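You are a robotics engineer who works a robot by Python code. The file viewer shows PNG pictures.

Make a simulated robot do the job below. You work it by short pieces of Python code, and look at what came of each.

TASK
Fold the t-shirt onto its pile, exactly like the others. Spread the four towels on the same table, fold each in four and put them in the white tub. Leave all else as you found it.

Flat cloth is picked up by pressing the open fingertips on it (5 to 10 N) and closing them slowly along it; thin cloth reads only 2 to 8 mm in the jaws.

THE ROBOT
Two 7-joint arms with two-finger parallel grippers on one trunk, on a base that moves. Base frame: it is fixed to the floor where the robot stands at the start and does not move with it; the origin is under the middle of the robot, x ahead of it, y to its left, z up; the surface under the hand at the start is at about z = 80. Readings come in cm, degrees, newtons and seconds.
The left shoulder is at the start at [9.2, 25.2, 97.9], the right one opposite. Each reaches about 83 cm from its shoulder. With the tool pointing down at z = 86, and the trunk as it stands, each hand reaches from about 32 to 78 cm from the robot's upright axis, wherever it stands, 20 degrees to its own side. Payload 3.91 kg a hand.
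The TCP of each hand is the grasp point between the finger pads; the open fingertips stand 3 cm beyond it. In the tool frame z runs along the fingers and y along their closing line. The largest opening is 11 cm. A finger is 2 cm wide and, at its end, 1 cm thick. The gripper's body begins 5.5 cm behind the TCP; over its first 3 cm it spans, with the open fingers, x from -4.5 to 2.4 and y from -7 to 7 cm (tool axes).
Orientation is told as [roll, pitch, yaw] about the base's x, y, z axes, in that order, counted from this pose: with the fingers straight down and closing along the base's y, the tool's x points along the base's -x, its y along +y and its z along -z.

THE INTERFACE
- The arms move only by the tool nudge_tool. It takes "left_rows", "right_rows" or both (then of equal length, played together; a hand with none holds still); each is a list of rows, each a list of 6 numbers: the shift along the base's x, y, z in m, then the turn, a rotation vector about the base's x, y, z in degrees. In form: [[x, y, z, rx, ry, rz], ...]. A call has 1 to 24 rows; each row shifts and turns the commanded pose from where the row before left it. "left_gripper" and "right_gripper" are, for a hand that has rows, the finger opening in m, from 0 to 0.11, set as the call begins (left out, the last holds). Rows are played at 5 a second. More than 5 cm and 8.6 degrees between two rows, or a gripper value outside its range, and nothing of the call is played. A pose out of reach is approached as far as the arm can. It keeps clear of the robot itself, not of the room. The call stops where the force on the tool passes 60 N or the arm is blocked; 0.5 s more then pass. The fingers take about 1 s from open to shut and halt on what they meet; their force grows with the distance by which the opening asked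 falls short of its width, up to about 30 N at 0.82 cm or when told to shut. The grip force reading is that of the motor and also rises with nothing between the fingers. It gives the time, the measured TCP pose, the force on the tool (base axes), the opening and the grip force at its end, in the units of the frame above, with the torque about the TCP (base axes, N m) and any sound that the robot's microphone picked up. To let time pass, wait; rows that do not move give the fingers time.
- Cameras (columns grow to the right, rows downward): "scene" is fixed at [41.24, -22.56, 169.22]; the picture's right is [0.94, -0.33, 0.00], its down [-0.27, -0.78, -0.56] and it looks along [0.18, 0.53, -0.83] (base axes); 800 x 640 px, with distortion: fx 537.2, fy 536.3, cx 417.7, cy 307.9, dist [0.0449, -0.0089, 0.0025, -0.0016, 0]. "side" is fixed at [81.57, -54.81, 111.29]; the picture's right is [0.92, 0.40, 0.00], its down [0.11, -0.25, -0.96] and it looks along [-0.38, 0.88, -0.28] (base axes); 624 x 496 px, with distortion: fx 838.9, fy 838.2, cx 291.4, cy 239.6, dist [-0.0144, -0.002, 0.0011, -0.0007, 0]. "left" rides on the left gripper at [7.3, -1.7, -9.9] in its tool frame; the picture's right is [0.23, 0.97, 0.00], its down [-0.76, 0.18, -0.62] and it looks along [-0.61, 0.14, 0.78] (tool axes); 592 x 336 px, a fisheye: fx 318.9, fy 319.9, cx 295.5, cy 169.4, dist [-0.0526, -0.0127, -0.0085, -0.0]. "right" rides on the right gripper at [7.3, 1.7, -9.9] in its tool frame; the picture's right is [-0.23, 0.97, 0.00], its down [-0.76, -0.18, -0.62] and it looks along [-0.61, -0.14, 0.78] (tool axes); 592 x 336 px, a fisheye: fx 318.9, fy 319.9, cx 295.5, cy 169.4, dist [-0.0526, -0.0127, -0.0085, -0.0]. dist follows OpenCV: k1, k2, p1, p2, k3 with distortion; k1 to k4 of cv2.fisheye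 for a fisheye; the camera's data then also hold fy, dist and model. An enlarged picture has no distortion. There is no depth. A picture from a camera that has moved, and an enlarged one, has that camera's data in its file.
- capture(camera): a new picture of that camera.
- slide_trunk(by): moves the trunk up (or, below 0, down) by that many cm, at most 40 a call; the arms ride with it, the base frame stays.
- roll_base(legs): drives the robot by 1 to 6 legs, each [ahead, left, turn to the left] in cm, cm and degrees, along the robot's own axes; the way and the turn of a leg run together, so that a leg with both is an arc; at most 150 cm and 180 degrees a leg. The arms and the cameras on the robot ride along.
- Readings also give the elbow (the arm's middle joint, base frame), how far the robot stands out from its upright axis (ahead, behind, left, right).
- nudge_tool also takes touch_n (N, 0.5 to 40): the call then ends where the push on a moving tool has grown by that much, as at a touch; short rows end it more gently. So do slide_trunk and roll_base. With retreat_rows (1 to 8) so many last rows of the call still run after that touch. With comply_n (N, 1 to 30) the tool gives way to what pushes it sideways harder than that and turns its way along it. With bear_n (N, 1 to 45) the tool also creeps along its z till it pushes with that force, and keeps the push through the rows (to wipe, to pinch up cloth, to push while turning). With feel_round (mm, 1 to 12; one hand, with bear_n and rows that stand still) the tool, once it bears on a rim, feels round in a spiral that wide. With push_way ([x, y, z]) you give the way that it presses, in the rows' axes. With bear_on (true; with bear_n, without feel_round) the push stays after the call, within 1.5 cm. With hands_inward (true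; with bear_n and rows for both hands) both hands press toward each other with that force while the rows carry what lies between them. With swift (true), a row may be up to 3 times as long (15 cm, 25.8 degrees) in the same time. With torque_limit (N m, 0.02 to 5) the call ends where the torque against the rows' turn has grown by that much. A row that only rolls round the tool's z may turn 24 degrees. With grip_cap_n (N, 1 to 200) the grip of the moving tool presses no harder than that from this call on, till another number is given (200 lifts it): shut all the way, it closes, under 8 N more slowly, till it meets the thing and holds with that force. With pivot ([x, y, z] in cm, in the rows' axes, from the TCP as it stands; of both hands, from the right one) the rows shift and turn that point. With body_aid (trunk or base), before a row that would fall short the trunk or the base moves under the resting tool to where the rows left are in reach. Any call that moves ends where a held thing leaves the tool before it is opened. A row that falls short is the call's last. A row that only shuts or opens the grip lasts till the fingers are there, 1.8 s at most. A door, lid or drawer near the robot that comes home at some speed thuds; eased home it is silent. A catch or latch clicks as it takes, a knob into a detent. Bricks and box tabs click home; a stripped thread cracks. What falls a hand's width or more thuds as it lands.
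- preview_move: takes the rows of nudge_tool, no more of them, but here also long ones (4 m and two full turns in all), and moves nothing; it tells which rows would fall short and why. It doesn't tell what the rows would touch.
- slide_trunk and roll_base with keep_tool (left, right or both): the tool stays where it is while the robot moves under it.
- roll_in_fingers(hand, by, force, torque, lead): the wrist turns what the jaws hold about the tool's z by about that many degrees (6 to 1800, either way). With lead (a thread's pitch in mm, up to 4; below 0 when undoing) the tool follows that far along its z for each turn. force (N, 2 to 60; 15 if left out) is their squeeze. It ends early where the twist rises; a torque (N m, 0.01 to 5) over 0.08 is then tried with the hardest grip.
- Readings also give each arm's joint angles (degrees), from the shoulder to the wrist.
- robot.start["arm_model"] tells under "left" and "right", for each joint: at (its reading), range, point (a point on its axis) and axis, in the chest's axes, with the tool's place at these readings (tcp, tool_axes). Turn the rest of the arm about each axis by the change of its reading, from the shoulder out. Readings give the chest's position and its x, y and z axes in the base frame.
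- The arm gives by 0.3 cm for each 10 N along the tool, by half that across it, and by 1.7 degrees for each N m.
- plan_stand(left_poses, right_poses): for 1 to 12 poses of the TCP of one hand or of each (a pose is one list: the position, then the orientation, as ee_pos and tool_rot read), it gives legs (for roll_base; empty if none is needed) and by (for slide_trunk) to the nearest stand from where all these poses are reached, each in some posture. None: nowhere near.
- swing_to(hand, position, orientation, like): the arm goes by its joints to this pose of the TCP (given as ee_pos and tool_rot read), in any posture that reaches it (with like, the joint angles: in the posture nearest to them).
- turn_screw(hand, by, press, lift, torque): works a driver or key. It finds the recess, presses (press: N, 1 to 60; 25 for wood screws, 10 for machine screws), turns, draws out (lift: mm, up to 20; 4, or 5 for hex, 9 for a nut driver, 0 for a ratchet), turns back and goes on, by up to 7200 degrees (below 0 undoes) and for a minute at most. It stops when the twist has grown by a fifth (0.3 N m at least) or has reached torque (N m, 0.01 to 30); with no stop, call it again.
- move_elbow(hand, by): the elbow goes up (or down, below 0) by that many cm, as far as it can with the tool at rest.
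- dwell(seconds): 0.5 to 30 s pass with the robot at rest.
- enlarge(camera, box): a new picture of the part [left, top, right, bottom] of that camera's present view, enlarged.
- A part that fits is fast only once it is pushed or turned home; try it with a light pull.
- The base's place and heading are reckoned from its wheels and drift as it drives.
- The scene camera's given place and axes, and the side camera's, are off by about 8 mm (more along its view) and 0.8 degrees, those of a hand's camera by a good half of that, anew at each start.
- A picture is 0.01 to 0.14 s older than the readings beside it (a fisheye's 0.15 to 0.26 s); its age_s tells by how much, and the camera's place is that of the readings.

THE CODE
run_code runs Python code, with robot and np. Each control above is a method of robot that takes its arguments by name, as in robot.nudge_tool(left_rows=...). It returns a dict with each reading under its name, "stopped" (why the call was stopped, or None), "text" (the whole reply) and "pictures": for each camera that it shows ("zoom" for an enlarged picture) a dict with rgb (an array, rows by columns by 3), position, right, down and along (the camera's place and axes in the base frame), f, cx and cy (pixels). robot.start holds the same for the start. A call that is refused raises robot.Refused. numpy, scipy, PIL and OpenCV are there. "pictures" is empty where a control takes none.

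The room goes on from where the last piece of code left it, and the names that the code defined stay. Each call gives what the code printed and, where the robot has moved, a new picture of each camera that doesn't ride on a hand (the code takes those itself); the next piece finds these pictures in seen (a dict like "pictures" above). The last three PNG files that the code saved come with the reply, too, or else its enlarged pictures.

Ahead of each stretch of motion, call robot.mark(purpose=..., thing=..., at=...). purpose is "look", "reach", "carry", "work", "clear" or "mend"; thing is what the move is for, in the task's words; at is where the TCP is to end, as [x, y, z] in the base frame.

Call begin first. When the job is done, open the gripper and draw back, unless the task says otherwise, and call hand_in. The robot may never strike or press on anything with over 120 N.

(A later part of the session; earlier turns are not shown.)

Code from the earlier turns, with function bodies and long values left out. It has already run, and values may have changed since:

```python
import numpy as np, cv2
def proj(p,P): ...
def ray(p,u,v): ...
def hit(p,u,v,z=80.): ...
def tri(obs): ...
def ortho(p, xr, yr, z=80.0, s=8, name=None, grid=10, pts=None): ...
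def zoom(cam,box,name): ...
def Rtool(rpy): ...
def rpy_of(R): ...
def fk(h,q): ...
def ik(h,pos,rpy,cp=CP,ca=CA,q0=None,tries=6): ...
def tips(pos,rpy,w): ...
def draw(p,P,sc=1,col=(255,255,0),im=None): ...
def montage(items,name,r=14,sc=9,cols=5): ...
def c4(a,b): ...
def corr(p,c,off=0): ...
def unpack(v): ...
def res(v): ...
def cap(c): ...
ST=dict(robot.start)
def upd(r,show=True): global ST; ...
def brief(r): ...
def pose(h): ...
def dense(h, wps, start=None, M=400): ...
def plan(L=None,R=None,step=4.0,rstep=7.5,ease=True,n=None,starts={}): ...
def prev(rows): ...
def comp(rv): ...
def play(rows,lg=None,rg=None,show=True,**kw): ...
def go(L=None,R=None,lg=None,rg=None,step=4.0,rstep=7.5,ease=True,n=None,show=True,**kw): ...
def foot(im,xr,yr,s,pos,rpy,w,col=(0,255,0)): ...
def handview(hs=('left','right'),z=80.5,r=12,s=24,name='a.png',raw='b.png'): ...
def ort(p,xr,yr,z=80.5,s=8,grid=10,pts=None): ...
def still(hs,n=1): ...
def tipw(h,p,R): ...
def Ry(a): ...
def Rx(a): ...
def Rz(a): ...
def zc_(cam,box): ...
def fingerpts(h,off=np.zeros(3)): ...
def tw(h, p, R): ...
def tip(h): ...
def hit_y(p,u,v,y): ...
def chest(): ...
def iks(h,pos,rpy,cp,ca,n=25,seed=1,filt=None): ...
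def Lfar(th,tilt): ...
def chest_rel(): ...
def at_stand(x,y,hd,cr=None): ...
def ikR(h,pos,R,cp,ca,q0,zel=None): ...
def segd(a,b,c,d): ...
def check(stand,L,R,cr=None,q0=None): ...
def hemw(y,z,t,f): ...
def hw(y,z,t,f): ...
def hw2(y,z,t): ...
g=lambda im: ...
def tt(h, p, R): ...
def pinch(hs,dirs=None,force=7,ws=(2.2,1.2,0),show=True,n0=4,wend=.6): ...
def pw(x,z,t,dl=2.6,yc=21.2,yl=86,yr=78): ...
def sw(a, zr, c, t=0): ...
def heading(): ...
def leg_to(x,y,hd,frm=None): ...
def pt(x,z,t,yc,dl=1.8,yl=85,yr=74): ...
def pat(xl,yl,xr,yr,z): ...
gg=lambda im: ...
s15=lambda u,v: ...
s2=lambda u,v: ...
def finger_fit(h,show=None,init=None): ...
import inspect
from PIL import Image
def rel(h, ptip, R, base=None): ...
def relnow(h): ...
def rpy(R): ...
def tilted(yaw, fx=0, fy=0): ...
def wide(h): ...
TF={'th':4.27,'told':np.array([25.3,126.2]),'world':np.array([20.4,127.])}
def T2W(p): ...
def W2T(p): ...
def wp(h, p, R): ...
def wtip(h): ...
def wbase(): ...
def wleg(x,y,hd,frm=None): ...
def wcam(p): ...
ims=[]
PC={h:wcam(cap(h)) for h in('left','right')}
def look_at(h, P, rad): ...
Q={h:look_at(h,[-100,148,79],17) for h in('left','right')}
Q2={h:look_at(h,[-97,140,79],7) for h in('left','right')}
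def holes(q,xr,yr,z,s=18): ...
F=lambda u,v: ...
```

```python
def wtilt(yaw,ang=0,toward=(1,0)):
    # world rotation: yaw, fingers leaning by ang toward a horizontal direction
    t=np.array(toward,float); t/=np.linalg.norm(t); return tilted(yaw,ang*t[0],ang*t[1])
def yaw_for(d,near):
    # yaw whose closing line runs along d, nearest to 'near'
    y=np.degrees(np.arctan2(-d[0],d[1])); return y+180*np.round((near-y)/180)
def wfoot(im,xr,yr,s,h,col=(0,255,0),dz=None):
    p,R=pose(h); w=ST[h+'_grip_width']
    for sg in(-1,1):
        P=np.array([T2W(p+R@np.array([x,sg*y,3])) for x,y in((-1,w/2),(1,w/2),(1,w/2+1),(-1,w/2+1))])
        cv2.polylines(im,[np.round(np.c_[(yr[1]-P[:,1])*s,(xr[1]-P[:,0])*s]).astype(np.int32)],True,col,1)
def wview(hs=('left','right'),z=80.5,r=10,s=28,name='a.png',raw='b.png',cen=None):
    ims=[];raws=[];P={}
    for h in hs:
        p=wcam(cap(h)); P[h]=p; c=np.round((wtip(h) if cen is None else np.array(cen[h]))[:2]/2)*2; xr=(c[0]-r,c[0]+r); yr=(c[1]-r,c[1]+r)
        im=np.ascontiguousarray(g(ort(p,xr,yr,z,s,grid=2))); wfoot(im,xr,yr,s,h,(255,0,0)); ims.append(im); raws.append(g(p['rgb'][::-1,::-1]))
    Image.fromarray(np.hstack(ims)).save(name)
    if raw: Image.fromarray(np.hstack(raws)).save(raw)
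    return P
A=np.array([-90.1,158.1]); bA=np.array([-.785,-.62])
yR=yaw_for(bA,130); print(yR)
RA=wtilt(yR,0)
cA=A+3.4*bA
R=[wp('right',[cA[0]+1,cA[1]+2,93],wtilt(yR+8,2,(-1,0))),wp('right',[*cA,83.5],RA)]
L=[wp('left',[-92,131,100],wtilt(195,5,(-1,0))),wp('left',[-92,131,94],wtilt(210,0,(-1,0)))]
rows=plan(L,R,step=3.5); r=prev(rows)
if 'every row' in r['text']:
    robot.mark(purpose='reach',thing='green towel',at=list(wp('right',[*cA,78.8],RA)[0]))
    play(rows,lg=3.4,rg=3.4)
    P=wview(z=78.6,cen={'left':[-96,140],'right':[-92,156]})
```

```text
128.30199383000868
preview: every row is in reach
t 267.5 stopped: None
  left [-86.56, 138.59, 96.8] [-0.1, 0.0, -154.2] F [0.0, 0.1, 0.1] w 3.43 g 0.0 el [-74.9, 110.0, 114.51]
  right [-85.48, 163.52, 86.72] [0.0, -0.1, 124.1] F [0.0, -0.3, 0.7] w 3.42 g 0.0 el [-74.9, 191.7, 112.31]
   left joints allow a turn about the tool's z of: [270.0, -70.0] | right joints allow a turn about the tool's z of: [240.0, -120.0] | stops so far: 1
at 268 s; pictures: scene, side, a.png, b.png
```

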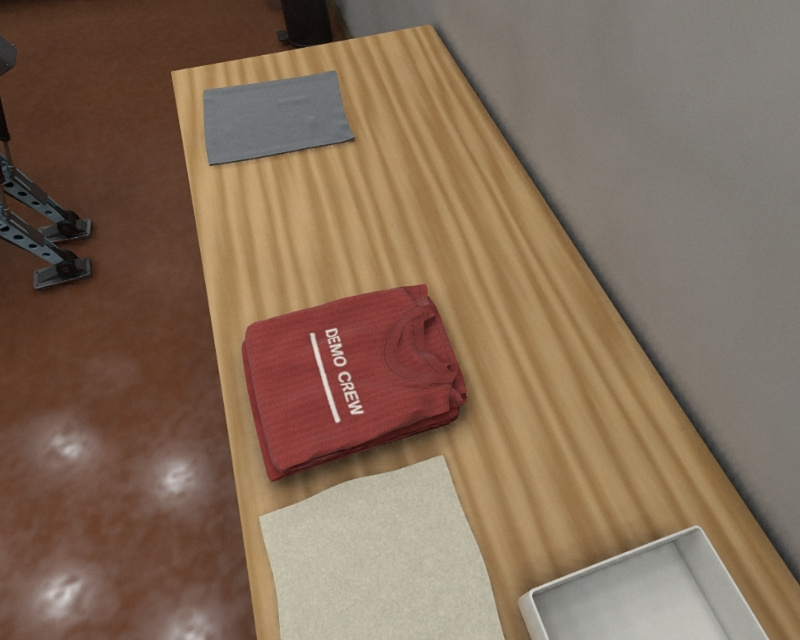

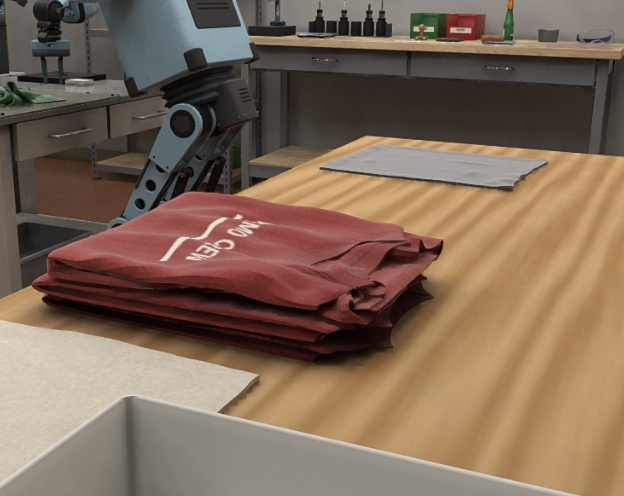

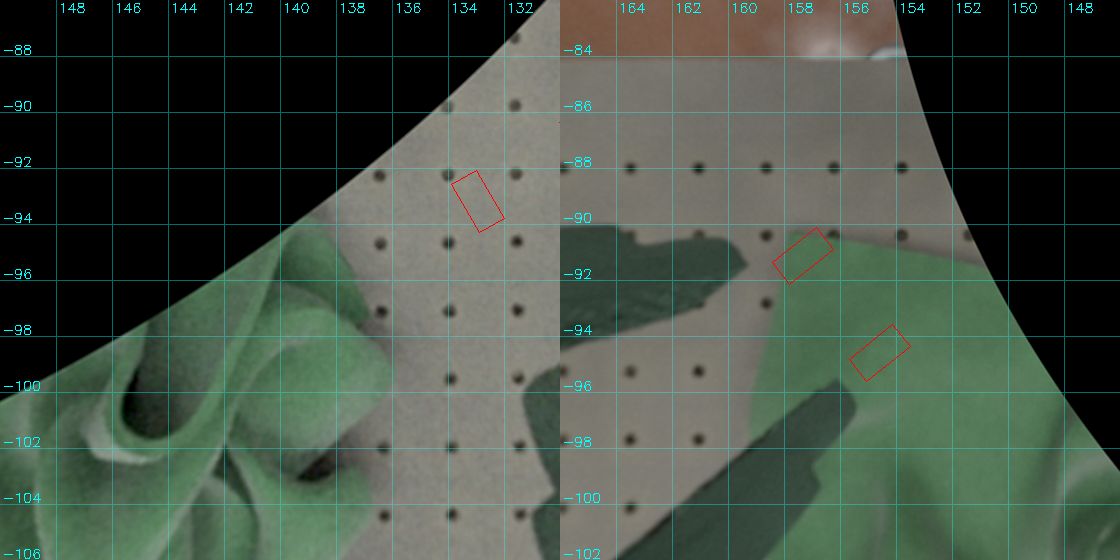

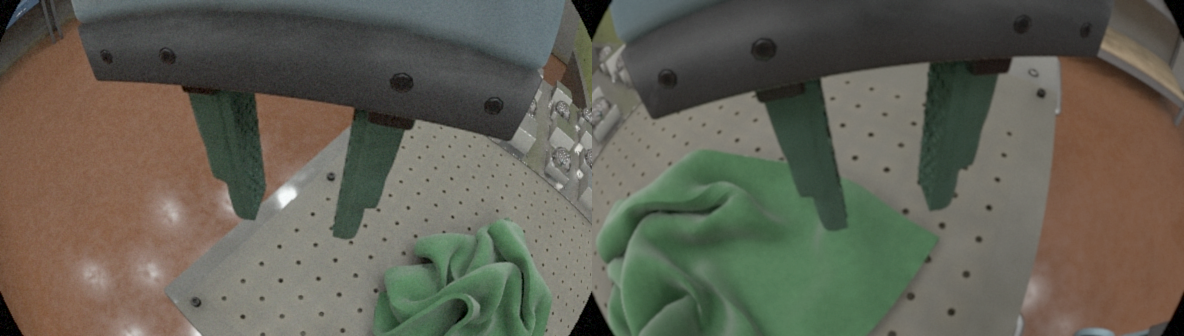

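```python
def wdir(d): return (Rz(-TF['th'])[:2,:2]@np.array(d,float))
c=wtip('right')[:2]+[0,-.3]
go(None,[wp('right',[*c,79.0],RA)],step=2.5,show=False)
r=pinch(['right'],dirs={'right':wdir(bA)},force=7,ws=(2.3,1.3,0))
print(wtip('right'))
Image.fromarray(g(cap('right')['rgb'][::-1,::-1])).save('a.png')
q=zc_('side',[0,60,90,120]); Image.fromarray(g(q['rgb'])).save('b.png')
```

```text
touch [('right', [-85.46, 163.29, 81.66], 8.1)]
2.3 [('right', [-85.89, 162.99, 81.66], 2.23, 7.5, 0.4)] 270.4
1.3 [('right', [-86.3, 162.72, 81.67], 1.24, 7.9, 0.8)] 271.0
0 [('right', [-86.59, 162.54, 81.72], 0.0, 6.9, 23.0)] 272.3
[-93.89 154.9   78.42]
at 272 s; pictures: scene, side, a.png, b.png
```

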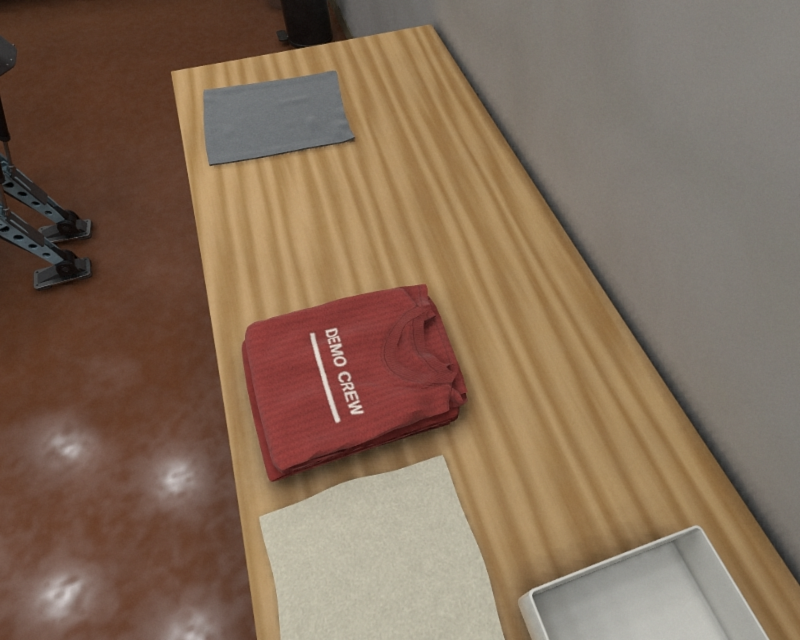

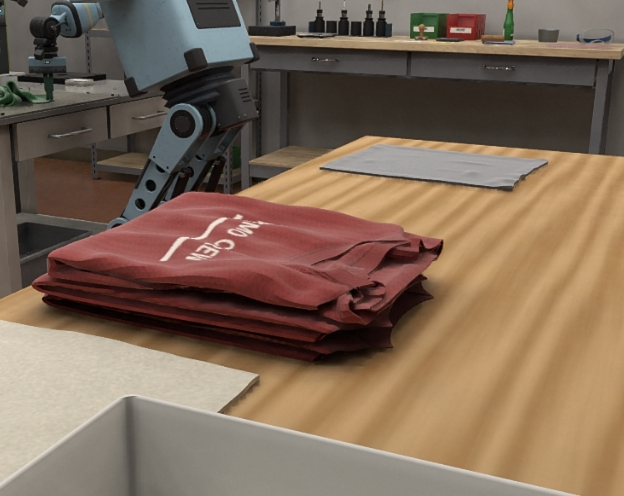

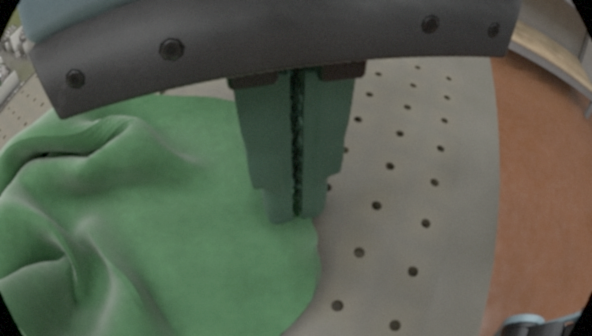

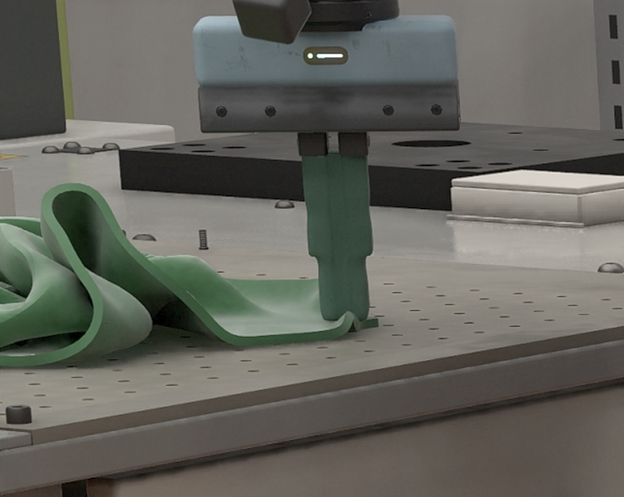

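```python
robot.mark(purpose='work',thing='green towel',at=list(wp('right',[-93,156.5,81],RA)[0]))
go(None,[wp('right',[-93,156,81],RA)],step=1.5)
Image.fromarray(g(cap('right')['rgb'][::-1,::-1])).save('a.png')
q=zc_('side',[0,60,90,120]); Image.fromarray(g(q['rgb'])).save('b.png')
```

```text
t 273.3 stopped: stopped in row 4 (right hand): the held thing left the tool; the commanded pose is now the measured one
  left [-86.58, 138.58, 96.8] [-0.1, 0.0, -154.2] F [0.4, 0.2, 0.3] w 3.43 g 0.1 el [-74.9, 110.0, 114.51]
  right [-85.74, 163.44, 83.76] [0.2, 0.1, 124.0] F [-0.4, -0.4, 0.4] w 0.0 g 23.5 el [-74.7, 191.19, 110.6]
   right joints allow a turn about the tool's z of: [250.0, -120.0] | stops so far: 1 | stopped in row 4 (right hand): the held thing left the tool; the commanded pose is now the measured one
at 273 s; pictures: scene, side, a.png, b.png
```

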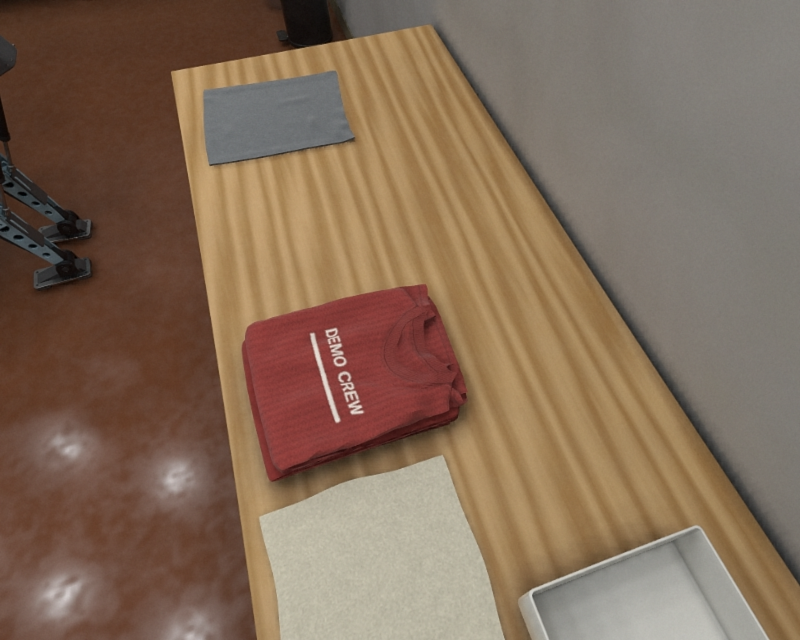

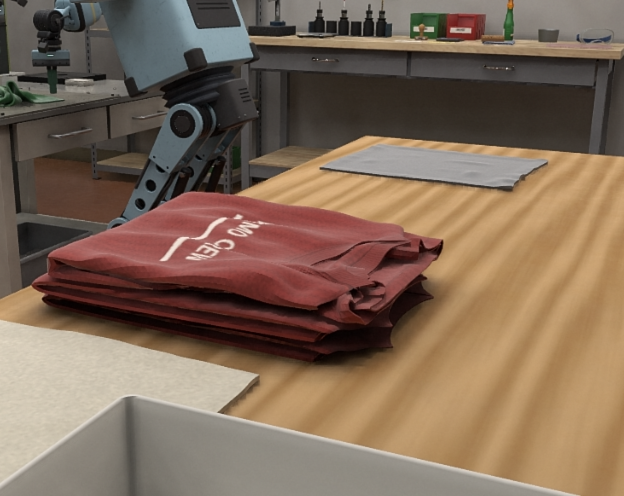

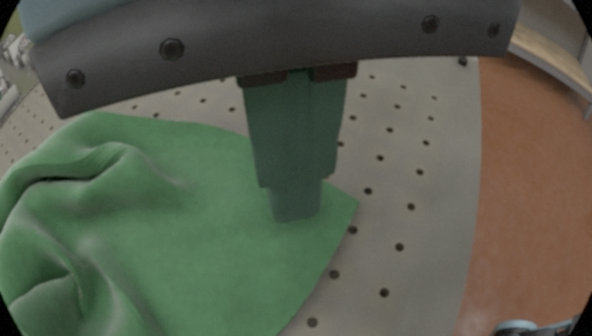

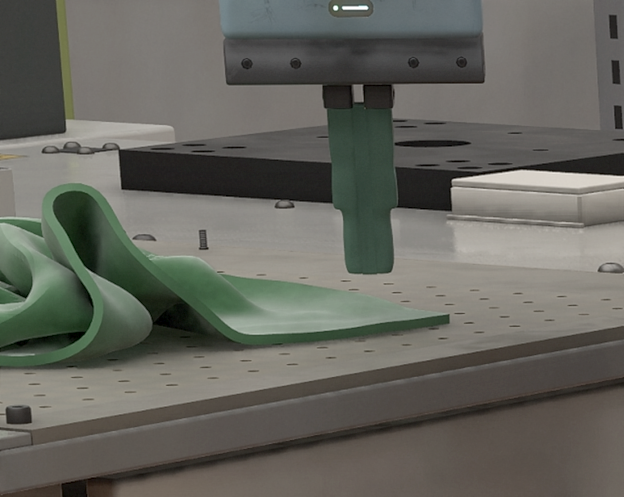

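```python
p=wcam(cap('right')); A=hit(p,591-358,335-203,78.5)[:2]; print(A)
c=A+4.75*bA
robot.mark(purpose='mend',thing='green towel',at=list(wp('right',[*c,78.6],RA)[0]))
rows=plan(None,[wp('right',[*c,80.3],RA),wp('right',[*c,79.0],RA)],step=.8,n=4)
play(rows,rg=6.2,show=False)
r=pinch(['right'],dirs={'right':wdir(bA)},force=7,ws=(4.6,3.2,2.0),n0=3)
Image.fromarray(g(cap('right')['rgb'][::-1,::-1])).save('a.png')
q=zc_('side',[0,60,90,120]); Image.fromarray(g(q['rgb'])).save('b.png')
```

```text
[-90.56 158.35]
touch [('right', [-86.98, 163.07, 81.68], 5.5)]
4.6 [('right', [-87.65, 162.56, 81.7], 4.44, 5.4, 0.0)] 276.1
3.2 [('right', [-88.17, 162.24, 81.67], 3.03, 6.9, 0.0)] 276.9
2.0 [('right', [-88.52, 161.96, 81.68], 2.02, 7.4, 0.4)] 277.6
at 278 s; pictures: scene, side, a.png, b.png
```

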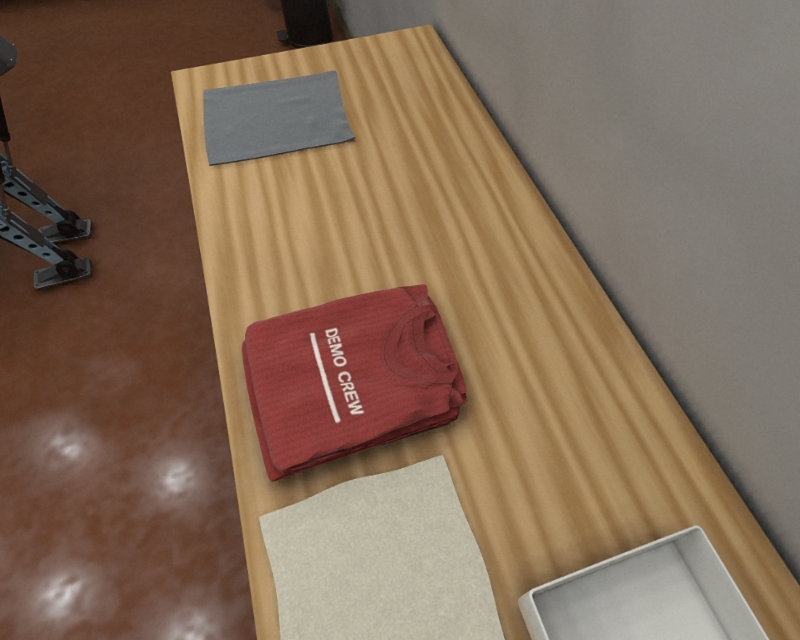

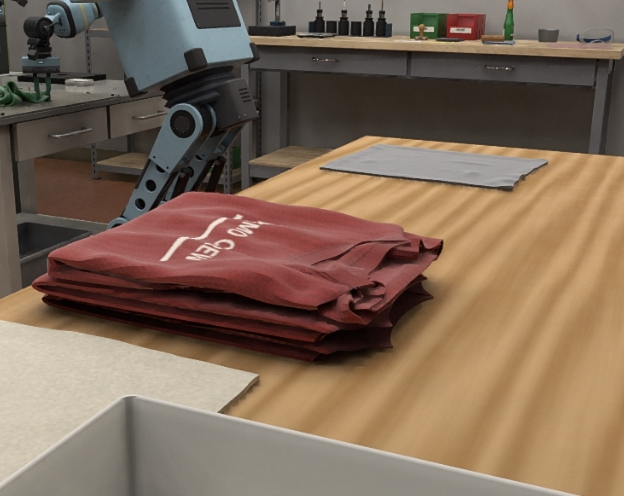

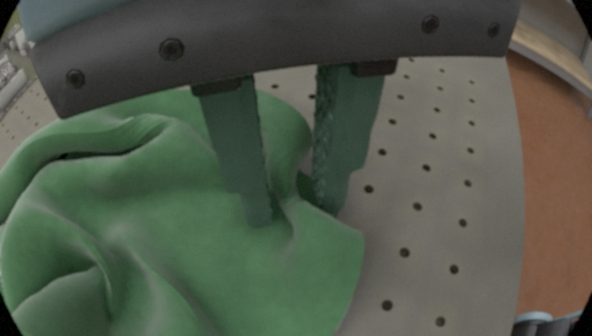

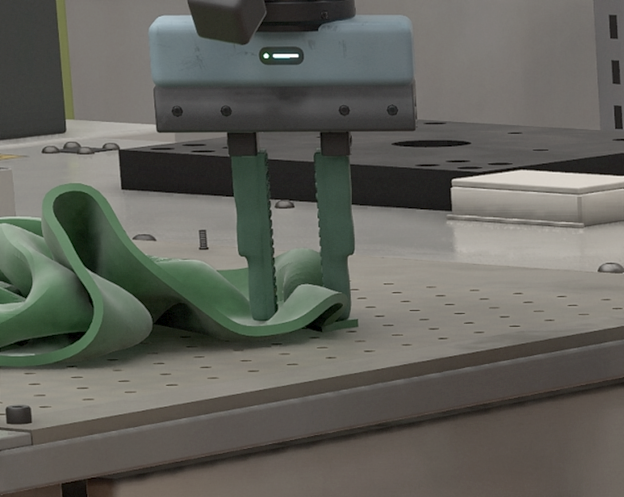

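```python
r=pinch(['right'],dirs={'right':wdir(bA)},force=7,ws=(1.1,0),n0=1,wend=.8)
robot.mark(purpose='work',thing='green towel',at=list(wp('right',[-89,171,82],RA)[0]))
t=wtip('right')
R=[wp('right',t+[.5,1,2.5],RA),wp('right',[-92,163,83],RA),wp('right',[-90,171,82.5],RA)]
r=go(None,R,step=2.2)
print(wtip('right'))
Q={h:look_at(h,[-97,148,79],20) for h in('left','right')}
Image.fromarray(np.hstack([g(Q[h]['rgb'][::-1,::-1]) for h in Q])).save('a.png')
q=zc_('side',[0,60,110,130]); Image.fromarray(g(q['rgb'])).save('b.png')
```

```text
touch [('right', [-88.52, 161.96, 81.68], 7.6)]
1.1 [('right', [-88.92, 161.7, 81.67], 1.09, 6.8, 1.4)] 278.7
0 [('right', [-89.1, 161.57, 81.72], 0.49, 4.9, 30.1)] 279.6
t 282.2 stopped: None
  left [-86.57, 138.58, 96.81] [-0.1, 0.0, -154.2] F [0.0, 0.4, 0.3] w 3.43 g 0.1 el [-74.88, 110.0, 114.5]
  right [-81.49, 178.31, 85.5] [-0.2, 0.0, 123.9] F [-0.5, -0.1, 0.4] w 0.49 g 29.8 el [-66.91, 204.11, 112.89]
   right joints allow a turn about the tool's z of: [230.0, -110.0] | stops so far: 1
[-89.97 171.02  82.2 ]
at 282 s; pictures: scene, side, a.png, b.png
```

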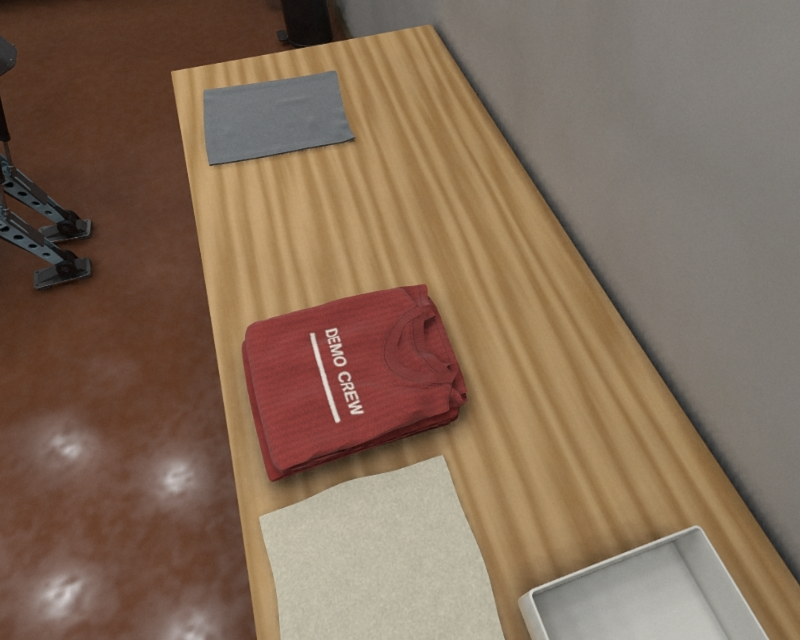

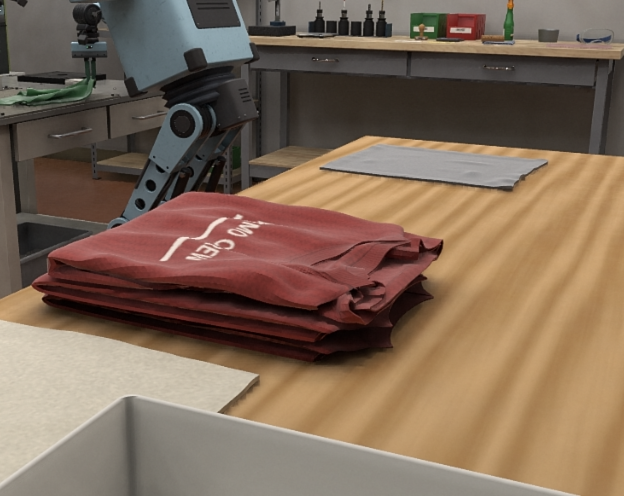

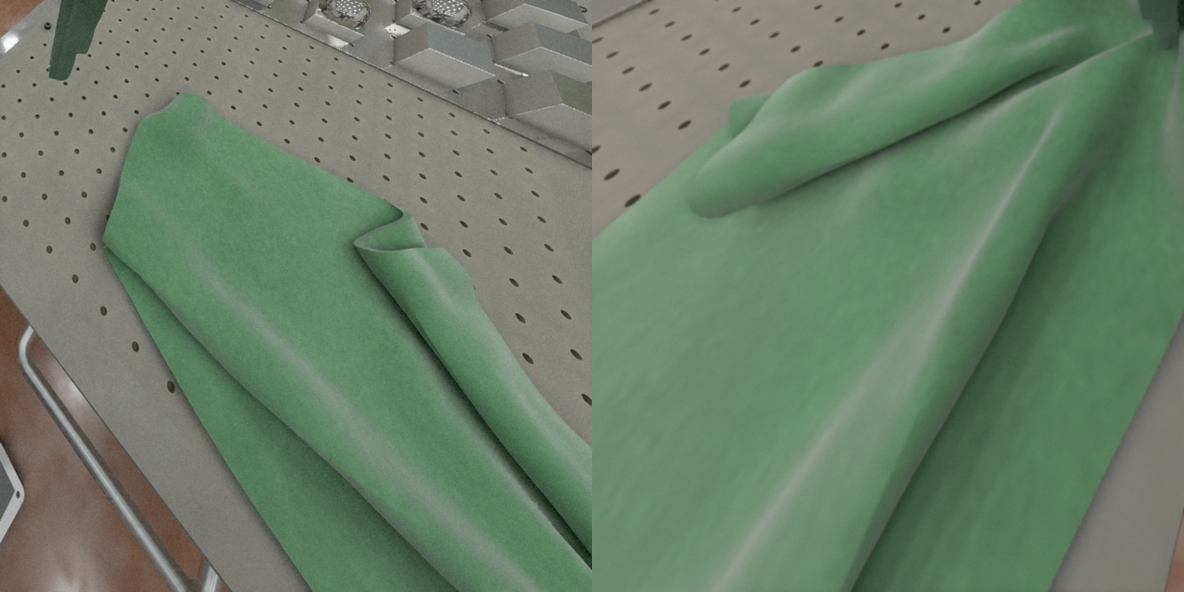

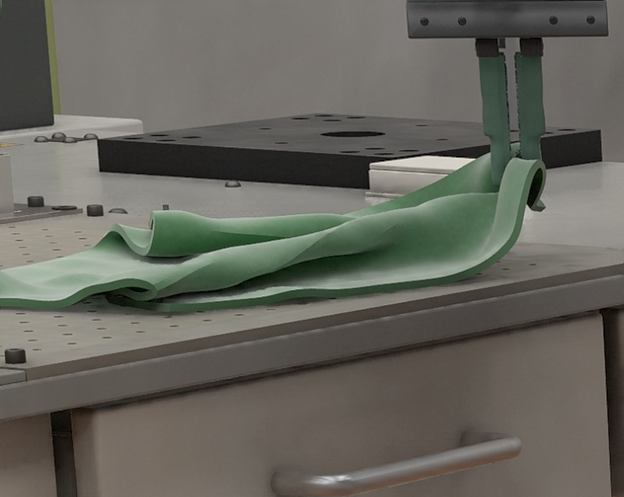

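```python
PW={h:wcam(wide(h)) for h in('left','right')}
PC={h:wcam(cap(h)) for h in('left','right')}
Q={h:look_at(h,[-92,143,79],9) for h in('left','right')}
Image.fromarray(np.hstack([g(ort(PC[h],(-116,-80),(126,178),78.6,14,grid=4)) for h in PW])).save('a.png')
Image.fromarray(np.hstack([g(Q[h]['rgb'][::-1,::-1]) for h in Q])).save('b.png')
q=zc_('side',[0,85,50,118]); Image.fromarray(g(q['rgb'])).save('c.png')
```

```text
Traceback (most recent call last):
  File "code108", line 3, in <module>
    Q={h:look_at(h,[-92,143,79],9) for h in('left','right')}
         ~~~~~~~^^^^^^^^^^^^^^^^^^
  File "code101", line 11, in look_at
    q=zc_(h,box); return wcam(q) if h in('left','right') else q
  File "code24", line 3, in zc_
    return corr(robot.enlarge(camera=cam,box=box)['pictures']['zoom'],CC[cam])
                ~~~~~~~~~~~~~^^^^^^^^^^^^^^^^^^^^
Refused: -18 is not a number from 0 to 336
at 282 s; pictures: 533_zoom.png, 534_zoom.png, 538_zoom.png
```

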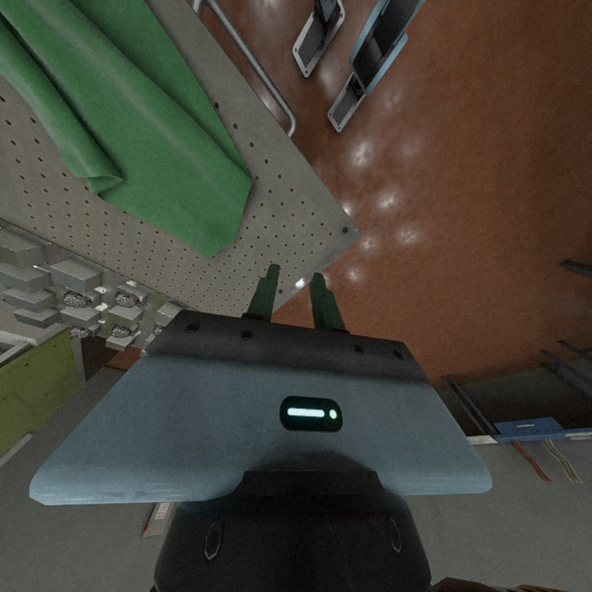

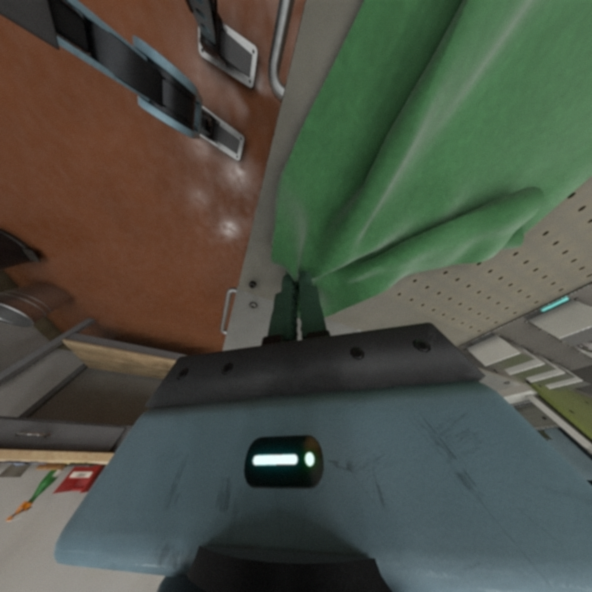

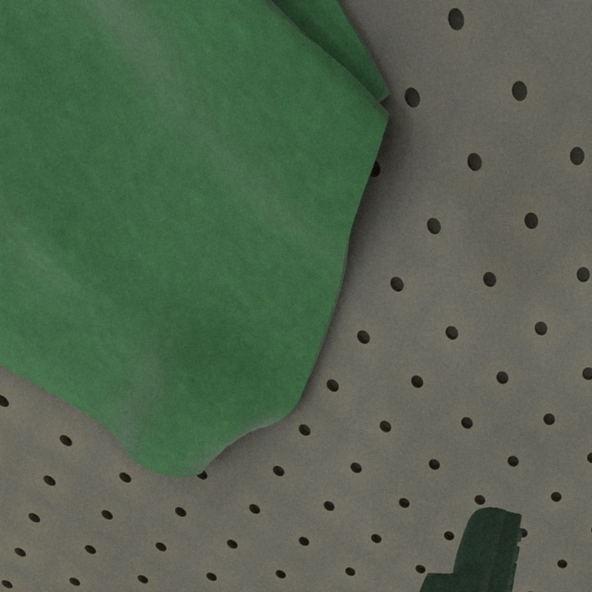

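```python
Image.fromarray(np.hstack([g(ort(P_[h],(-116,-80),(126,178),78.6,14,grid=4)) for P_,h in((PW,'left'),(PW,'right'))])).save('a.png')
q=zc_('side',[0,85,50,118]); Image.fromarray(g(q['rgb'])).save('c.png')
```

```text
at 282 s; pictures: a.png, c.png
```

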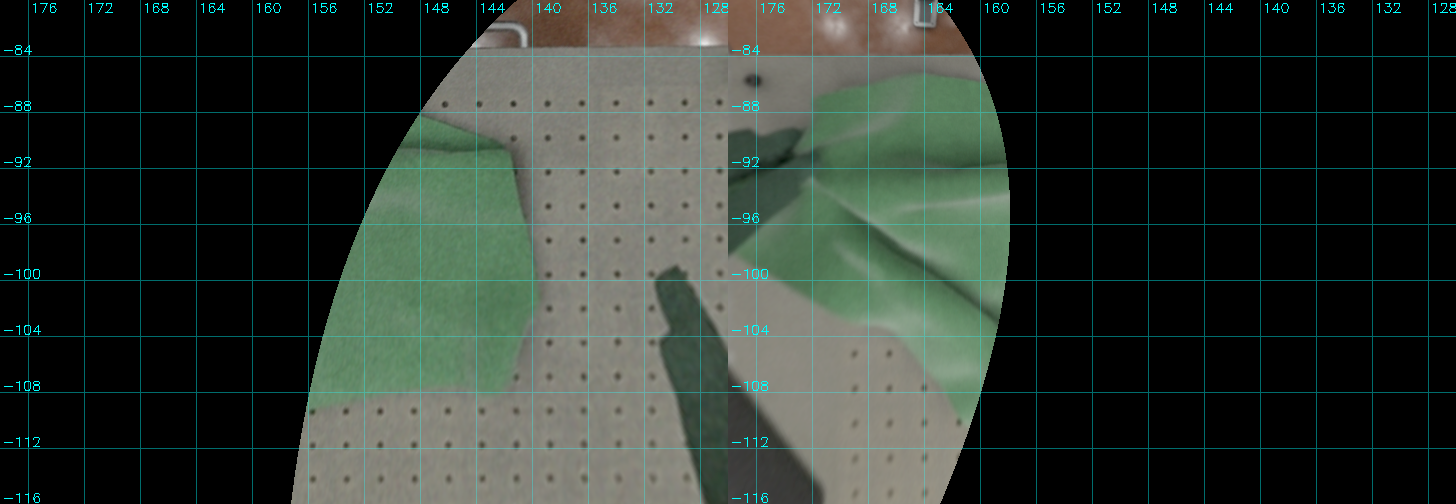

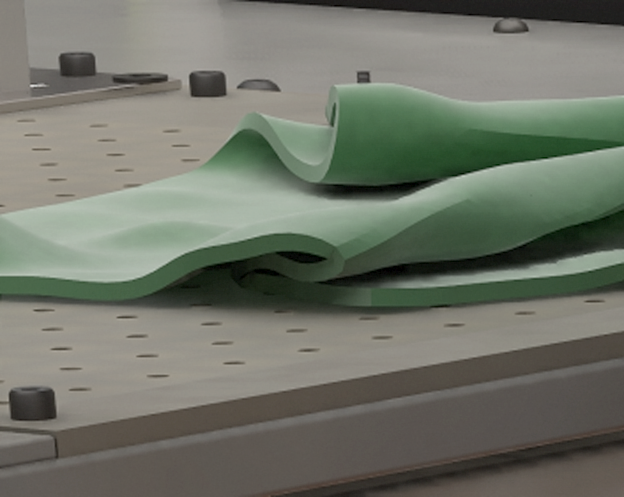

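```python
src=inspect.getsource(proj).replace("ok=(z>0)&(r2<2.0)","ok=(z>0)&((r2<2.0)|(D is None or not np.any(D)))"); exec(src)
RB=wtilt(222,0)
L=[wp('left',[-99,142,85],RB),wp('left',[-100.3,144.5,79.2],RB)]
rows=plan(L,None,step=3.5); r=prev(rows)
if 'every row' in r['text']:
    robot.mark(purpose='work',thing='green towel',at=list(wp('left',[-108,144.5,78.6],RB)[0]))
    play(rows,show=False)
    play(still(['left'],3),bear_n=3,show=False); print(wtip('left'),ST['left_ft_force'])
    d=np.r_[wdir([-7.5,0]),0]/100
    play({'left':np.array([np.r_[d*k,0,0,0] for k in(.15,.25,.25,.22,.13)])},bear_n=3,show=False); print(wtip('left'),ST['left_ft_force'])
    t=wtip('left')
    go([wp('left',t+[.5,0,3.5],RB),wp('left',[-100,144,85],RB),wp('left',[-93.5,144,84.5],RB)],None,lg=6.2,step=3)
    P=wview(('left',),z=78.6,r=12,s=24)
    q=zc_('side',[0,60,110,130]); Image.fromarray(g(q['rgb'])).save('c.png')
```

```text
preview: every row is in reach
[-100.32  144.53   78.82] [0.3, 0.1, 0.2]
[-107.76  144.58   78.31] [0.9, 0.6, 1.9]
t 288.7 stopped: None
  left [-87.04, 151.54, 87.26] [-0.2, 0.0, -142.1] F [-0.2, 0.0, 0.5] w 6.26 g 0.1 el [-79.1, 121.71, 107.8]
  right [-81.49, 178.3, 85.49] [-0.2, -0.1, 123.8] F [-0.2, -0.2, 0.3] w 0.49 g 30.3 el [-66.91, 204.09, 113.0]
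   left joints allow a turn about the tool's z of: [290.0, -70.0] | stops so far: 1
at 289 s; pictures: scene, side, a.png, b.png, c.png
```

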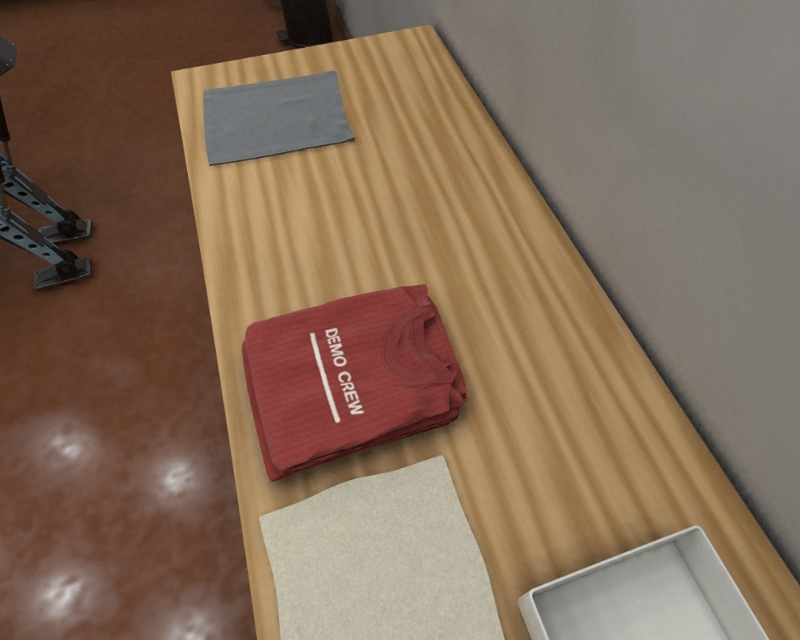

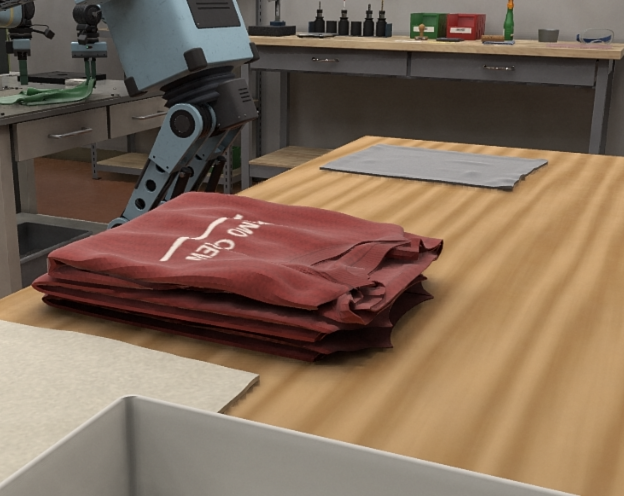

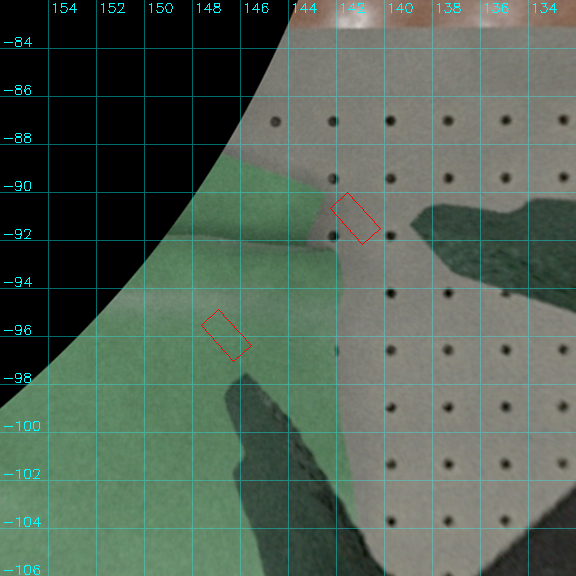

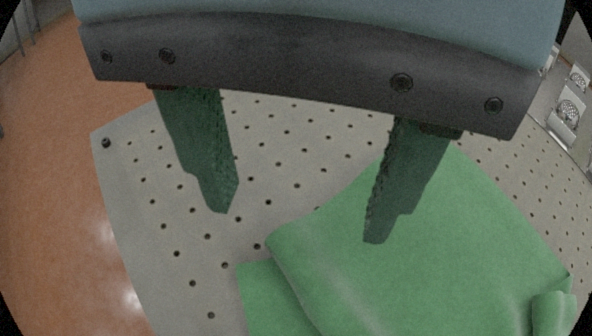

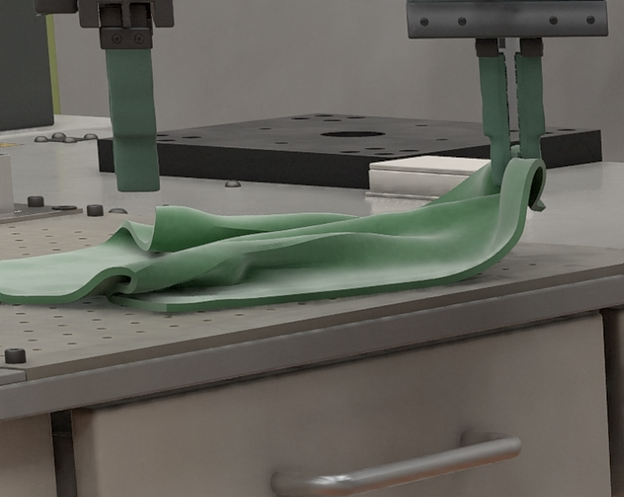

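```python
robot.mark(purpose='work',thing='green towel',at=list(wp('left',[-106,146,78.3],RB)[0]))
go([wp('left',[-99.5,146.5,82],RB),wp('left',[-100.5,146.5,78.3],RB)],None,step=3,show=False); print(wtip('left'),ST['left_ft_force'])
d=np.r_[wdir([-5.5,-.4]),0]/100
play({'left':np.array([np.r_[d*k,0,0,0] for k in(0,.2,.33,.3,.17)])},bear_n=3,show=False); print(wtip('left'),ST['left_ft_force'])
t=wtip('left')
RB=wtilt(218,0)
go([wp('left',t+[.5,0,3],RB),wp('left',[-100,146,84],RB),wp('left',[-94.5,146,83],RB)],None,step=3)
P=wview(('left',),z=78.45,r=12,s=24)
q=zc_('side',[0,60,110,130]); Image.fromarray(g(q['rgb'])).save('c.png')
```

```text
[-100.53  146.47   78.39] [0.4, 0.7, 2.4]
[-105.96  146.14   78.37] [0.8, 0.9, 1.6]
t 293.3 stopped: None
  left [-87.85, 153.65, 85.75] [-0.3, -0.1, -146.4] F [-0.2, 0.2, 0.2] w 6.26 g 0.0 el [-79.09, 124.01, 106.6]
  right [-81.49, 178.3, 85.49] [-0.2, -0.1, 123.8] F [-0.5, -0.1, 0.3] w 0.49 g 30.3 el [-66.91, 203.99, 113.0]
   left joints allow a turn about the tool's z of: [280.0, -80.0] | stops so far: 1
at 293 s; pictures: scene, side, a.png, b.png, c.png
```

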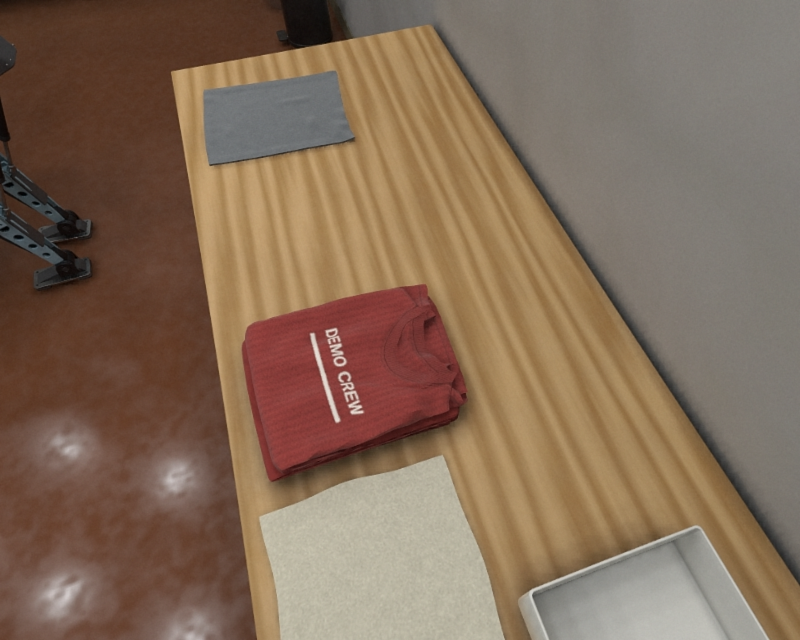

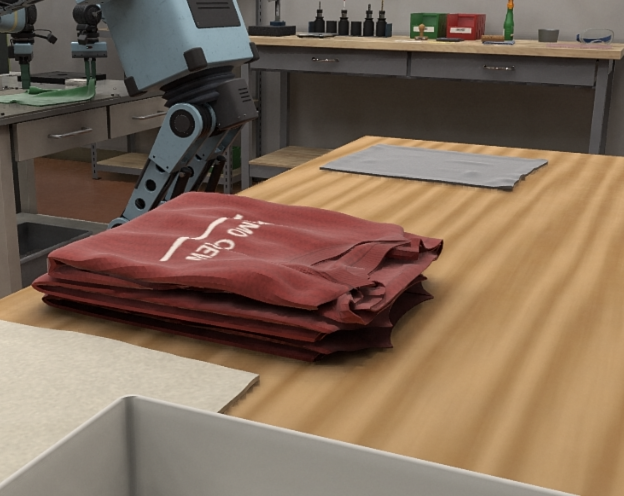

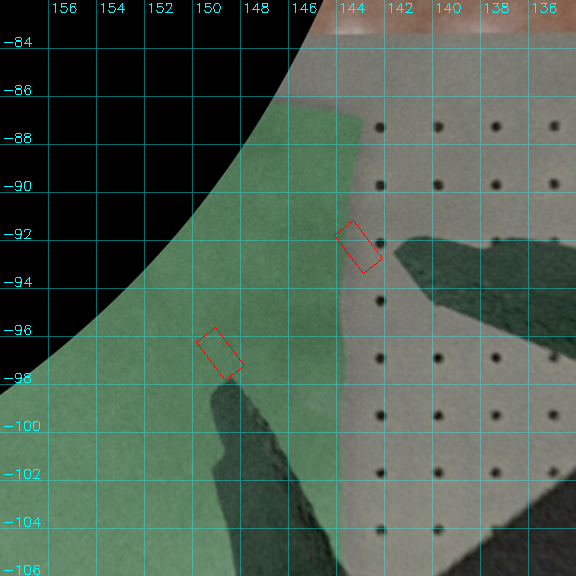

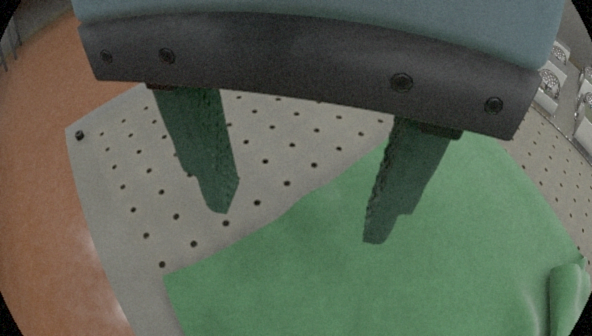

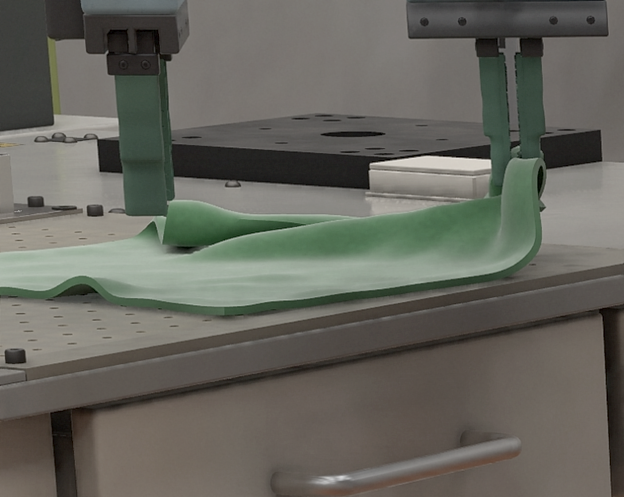

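```python
B=np.array([-86.9,142.9]); bB=np.array([-.57,.82]); RB=wtilt(yaw_for(bB,215),0)
c=B+4.7*bB
robot.mark(purpose='reach',thing='green towel',at=list(wp('left',[*c,78.4],RB)[0]))
go([wp('left',[c[0]-.8,c[1],81.3],RB),wp('left',[*c,78.45],RB)],None,step=2.5,show=False)
r=pinch(['left'],dirs={'left':wdir(bB)},force=7,ws=(4.6,3.2,2.0,1.1,0),n0=2,wend=.8)
robot.mark(purpose='carry',thing='green towel',at=list(wp('left',[-90,144,84],RB)[0]))
t=wtip('left')
r=go([wp('left',t+[.3,-.8,3],RB),wp('left',[-90.5,145.5,84],RB)],None,step=2)
print(wtip('left'),wtip('right'))
q=zc_('side',[0,55,110,125]); Image.fromarray(g(q['rgb'])).save('c.png')
Image.fromarray(np.hstack([g(cap(h)['rgb'][::-1,::-1]) for h in('left','right')])).save('b.png')
```

```text
touch [('left', [-82.99, 154.1, 81.13], 6.7)]
4.6 [('left', [-83.41, 154.77, 81.13], 4.45, 6.5, 0.1)] 296.2
3.2 [('left', [-83.68, 155.32, 81.14], 3.08, 6.7, 0.0)] 296.9
2.0 [('left', [-83.99, 155.84, 81.12], 1.79, 7.6, 0.1)] 297.6
1.1 [('left', [-84.12, 156.04, 81.15], 1.0, 7.8, 1.0)] 298.2
0 [('left', [-84.18, 156.18, 81.14], 0.49, 7.2, 30.5)] 299.1
t 300.5 stopped: None
  left [-83.88, 153.04, 86.54] [-0.1, 0.2, -149.7] F [0.6, 2.7, -0.6] w 0.49 g 29.9 el [-78.61, 122.61, 106.1]
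  right [-81.49, 178.23, 85.49] [-0.1, 0.1, 123.9] F [-0.8, -2.9, 0.1] w 0.49 g 29.8 el [-66.91, 203.99, 113.0]
   left joints allow a turn about the tool's z of: [290.0, -70.0] | stops so far: 1
[-90.47 145.65  83.74] [-89.96 170.93  82.19]
at 301 s; pictures: scene, side, c.png, b.png
```

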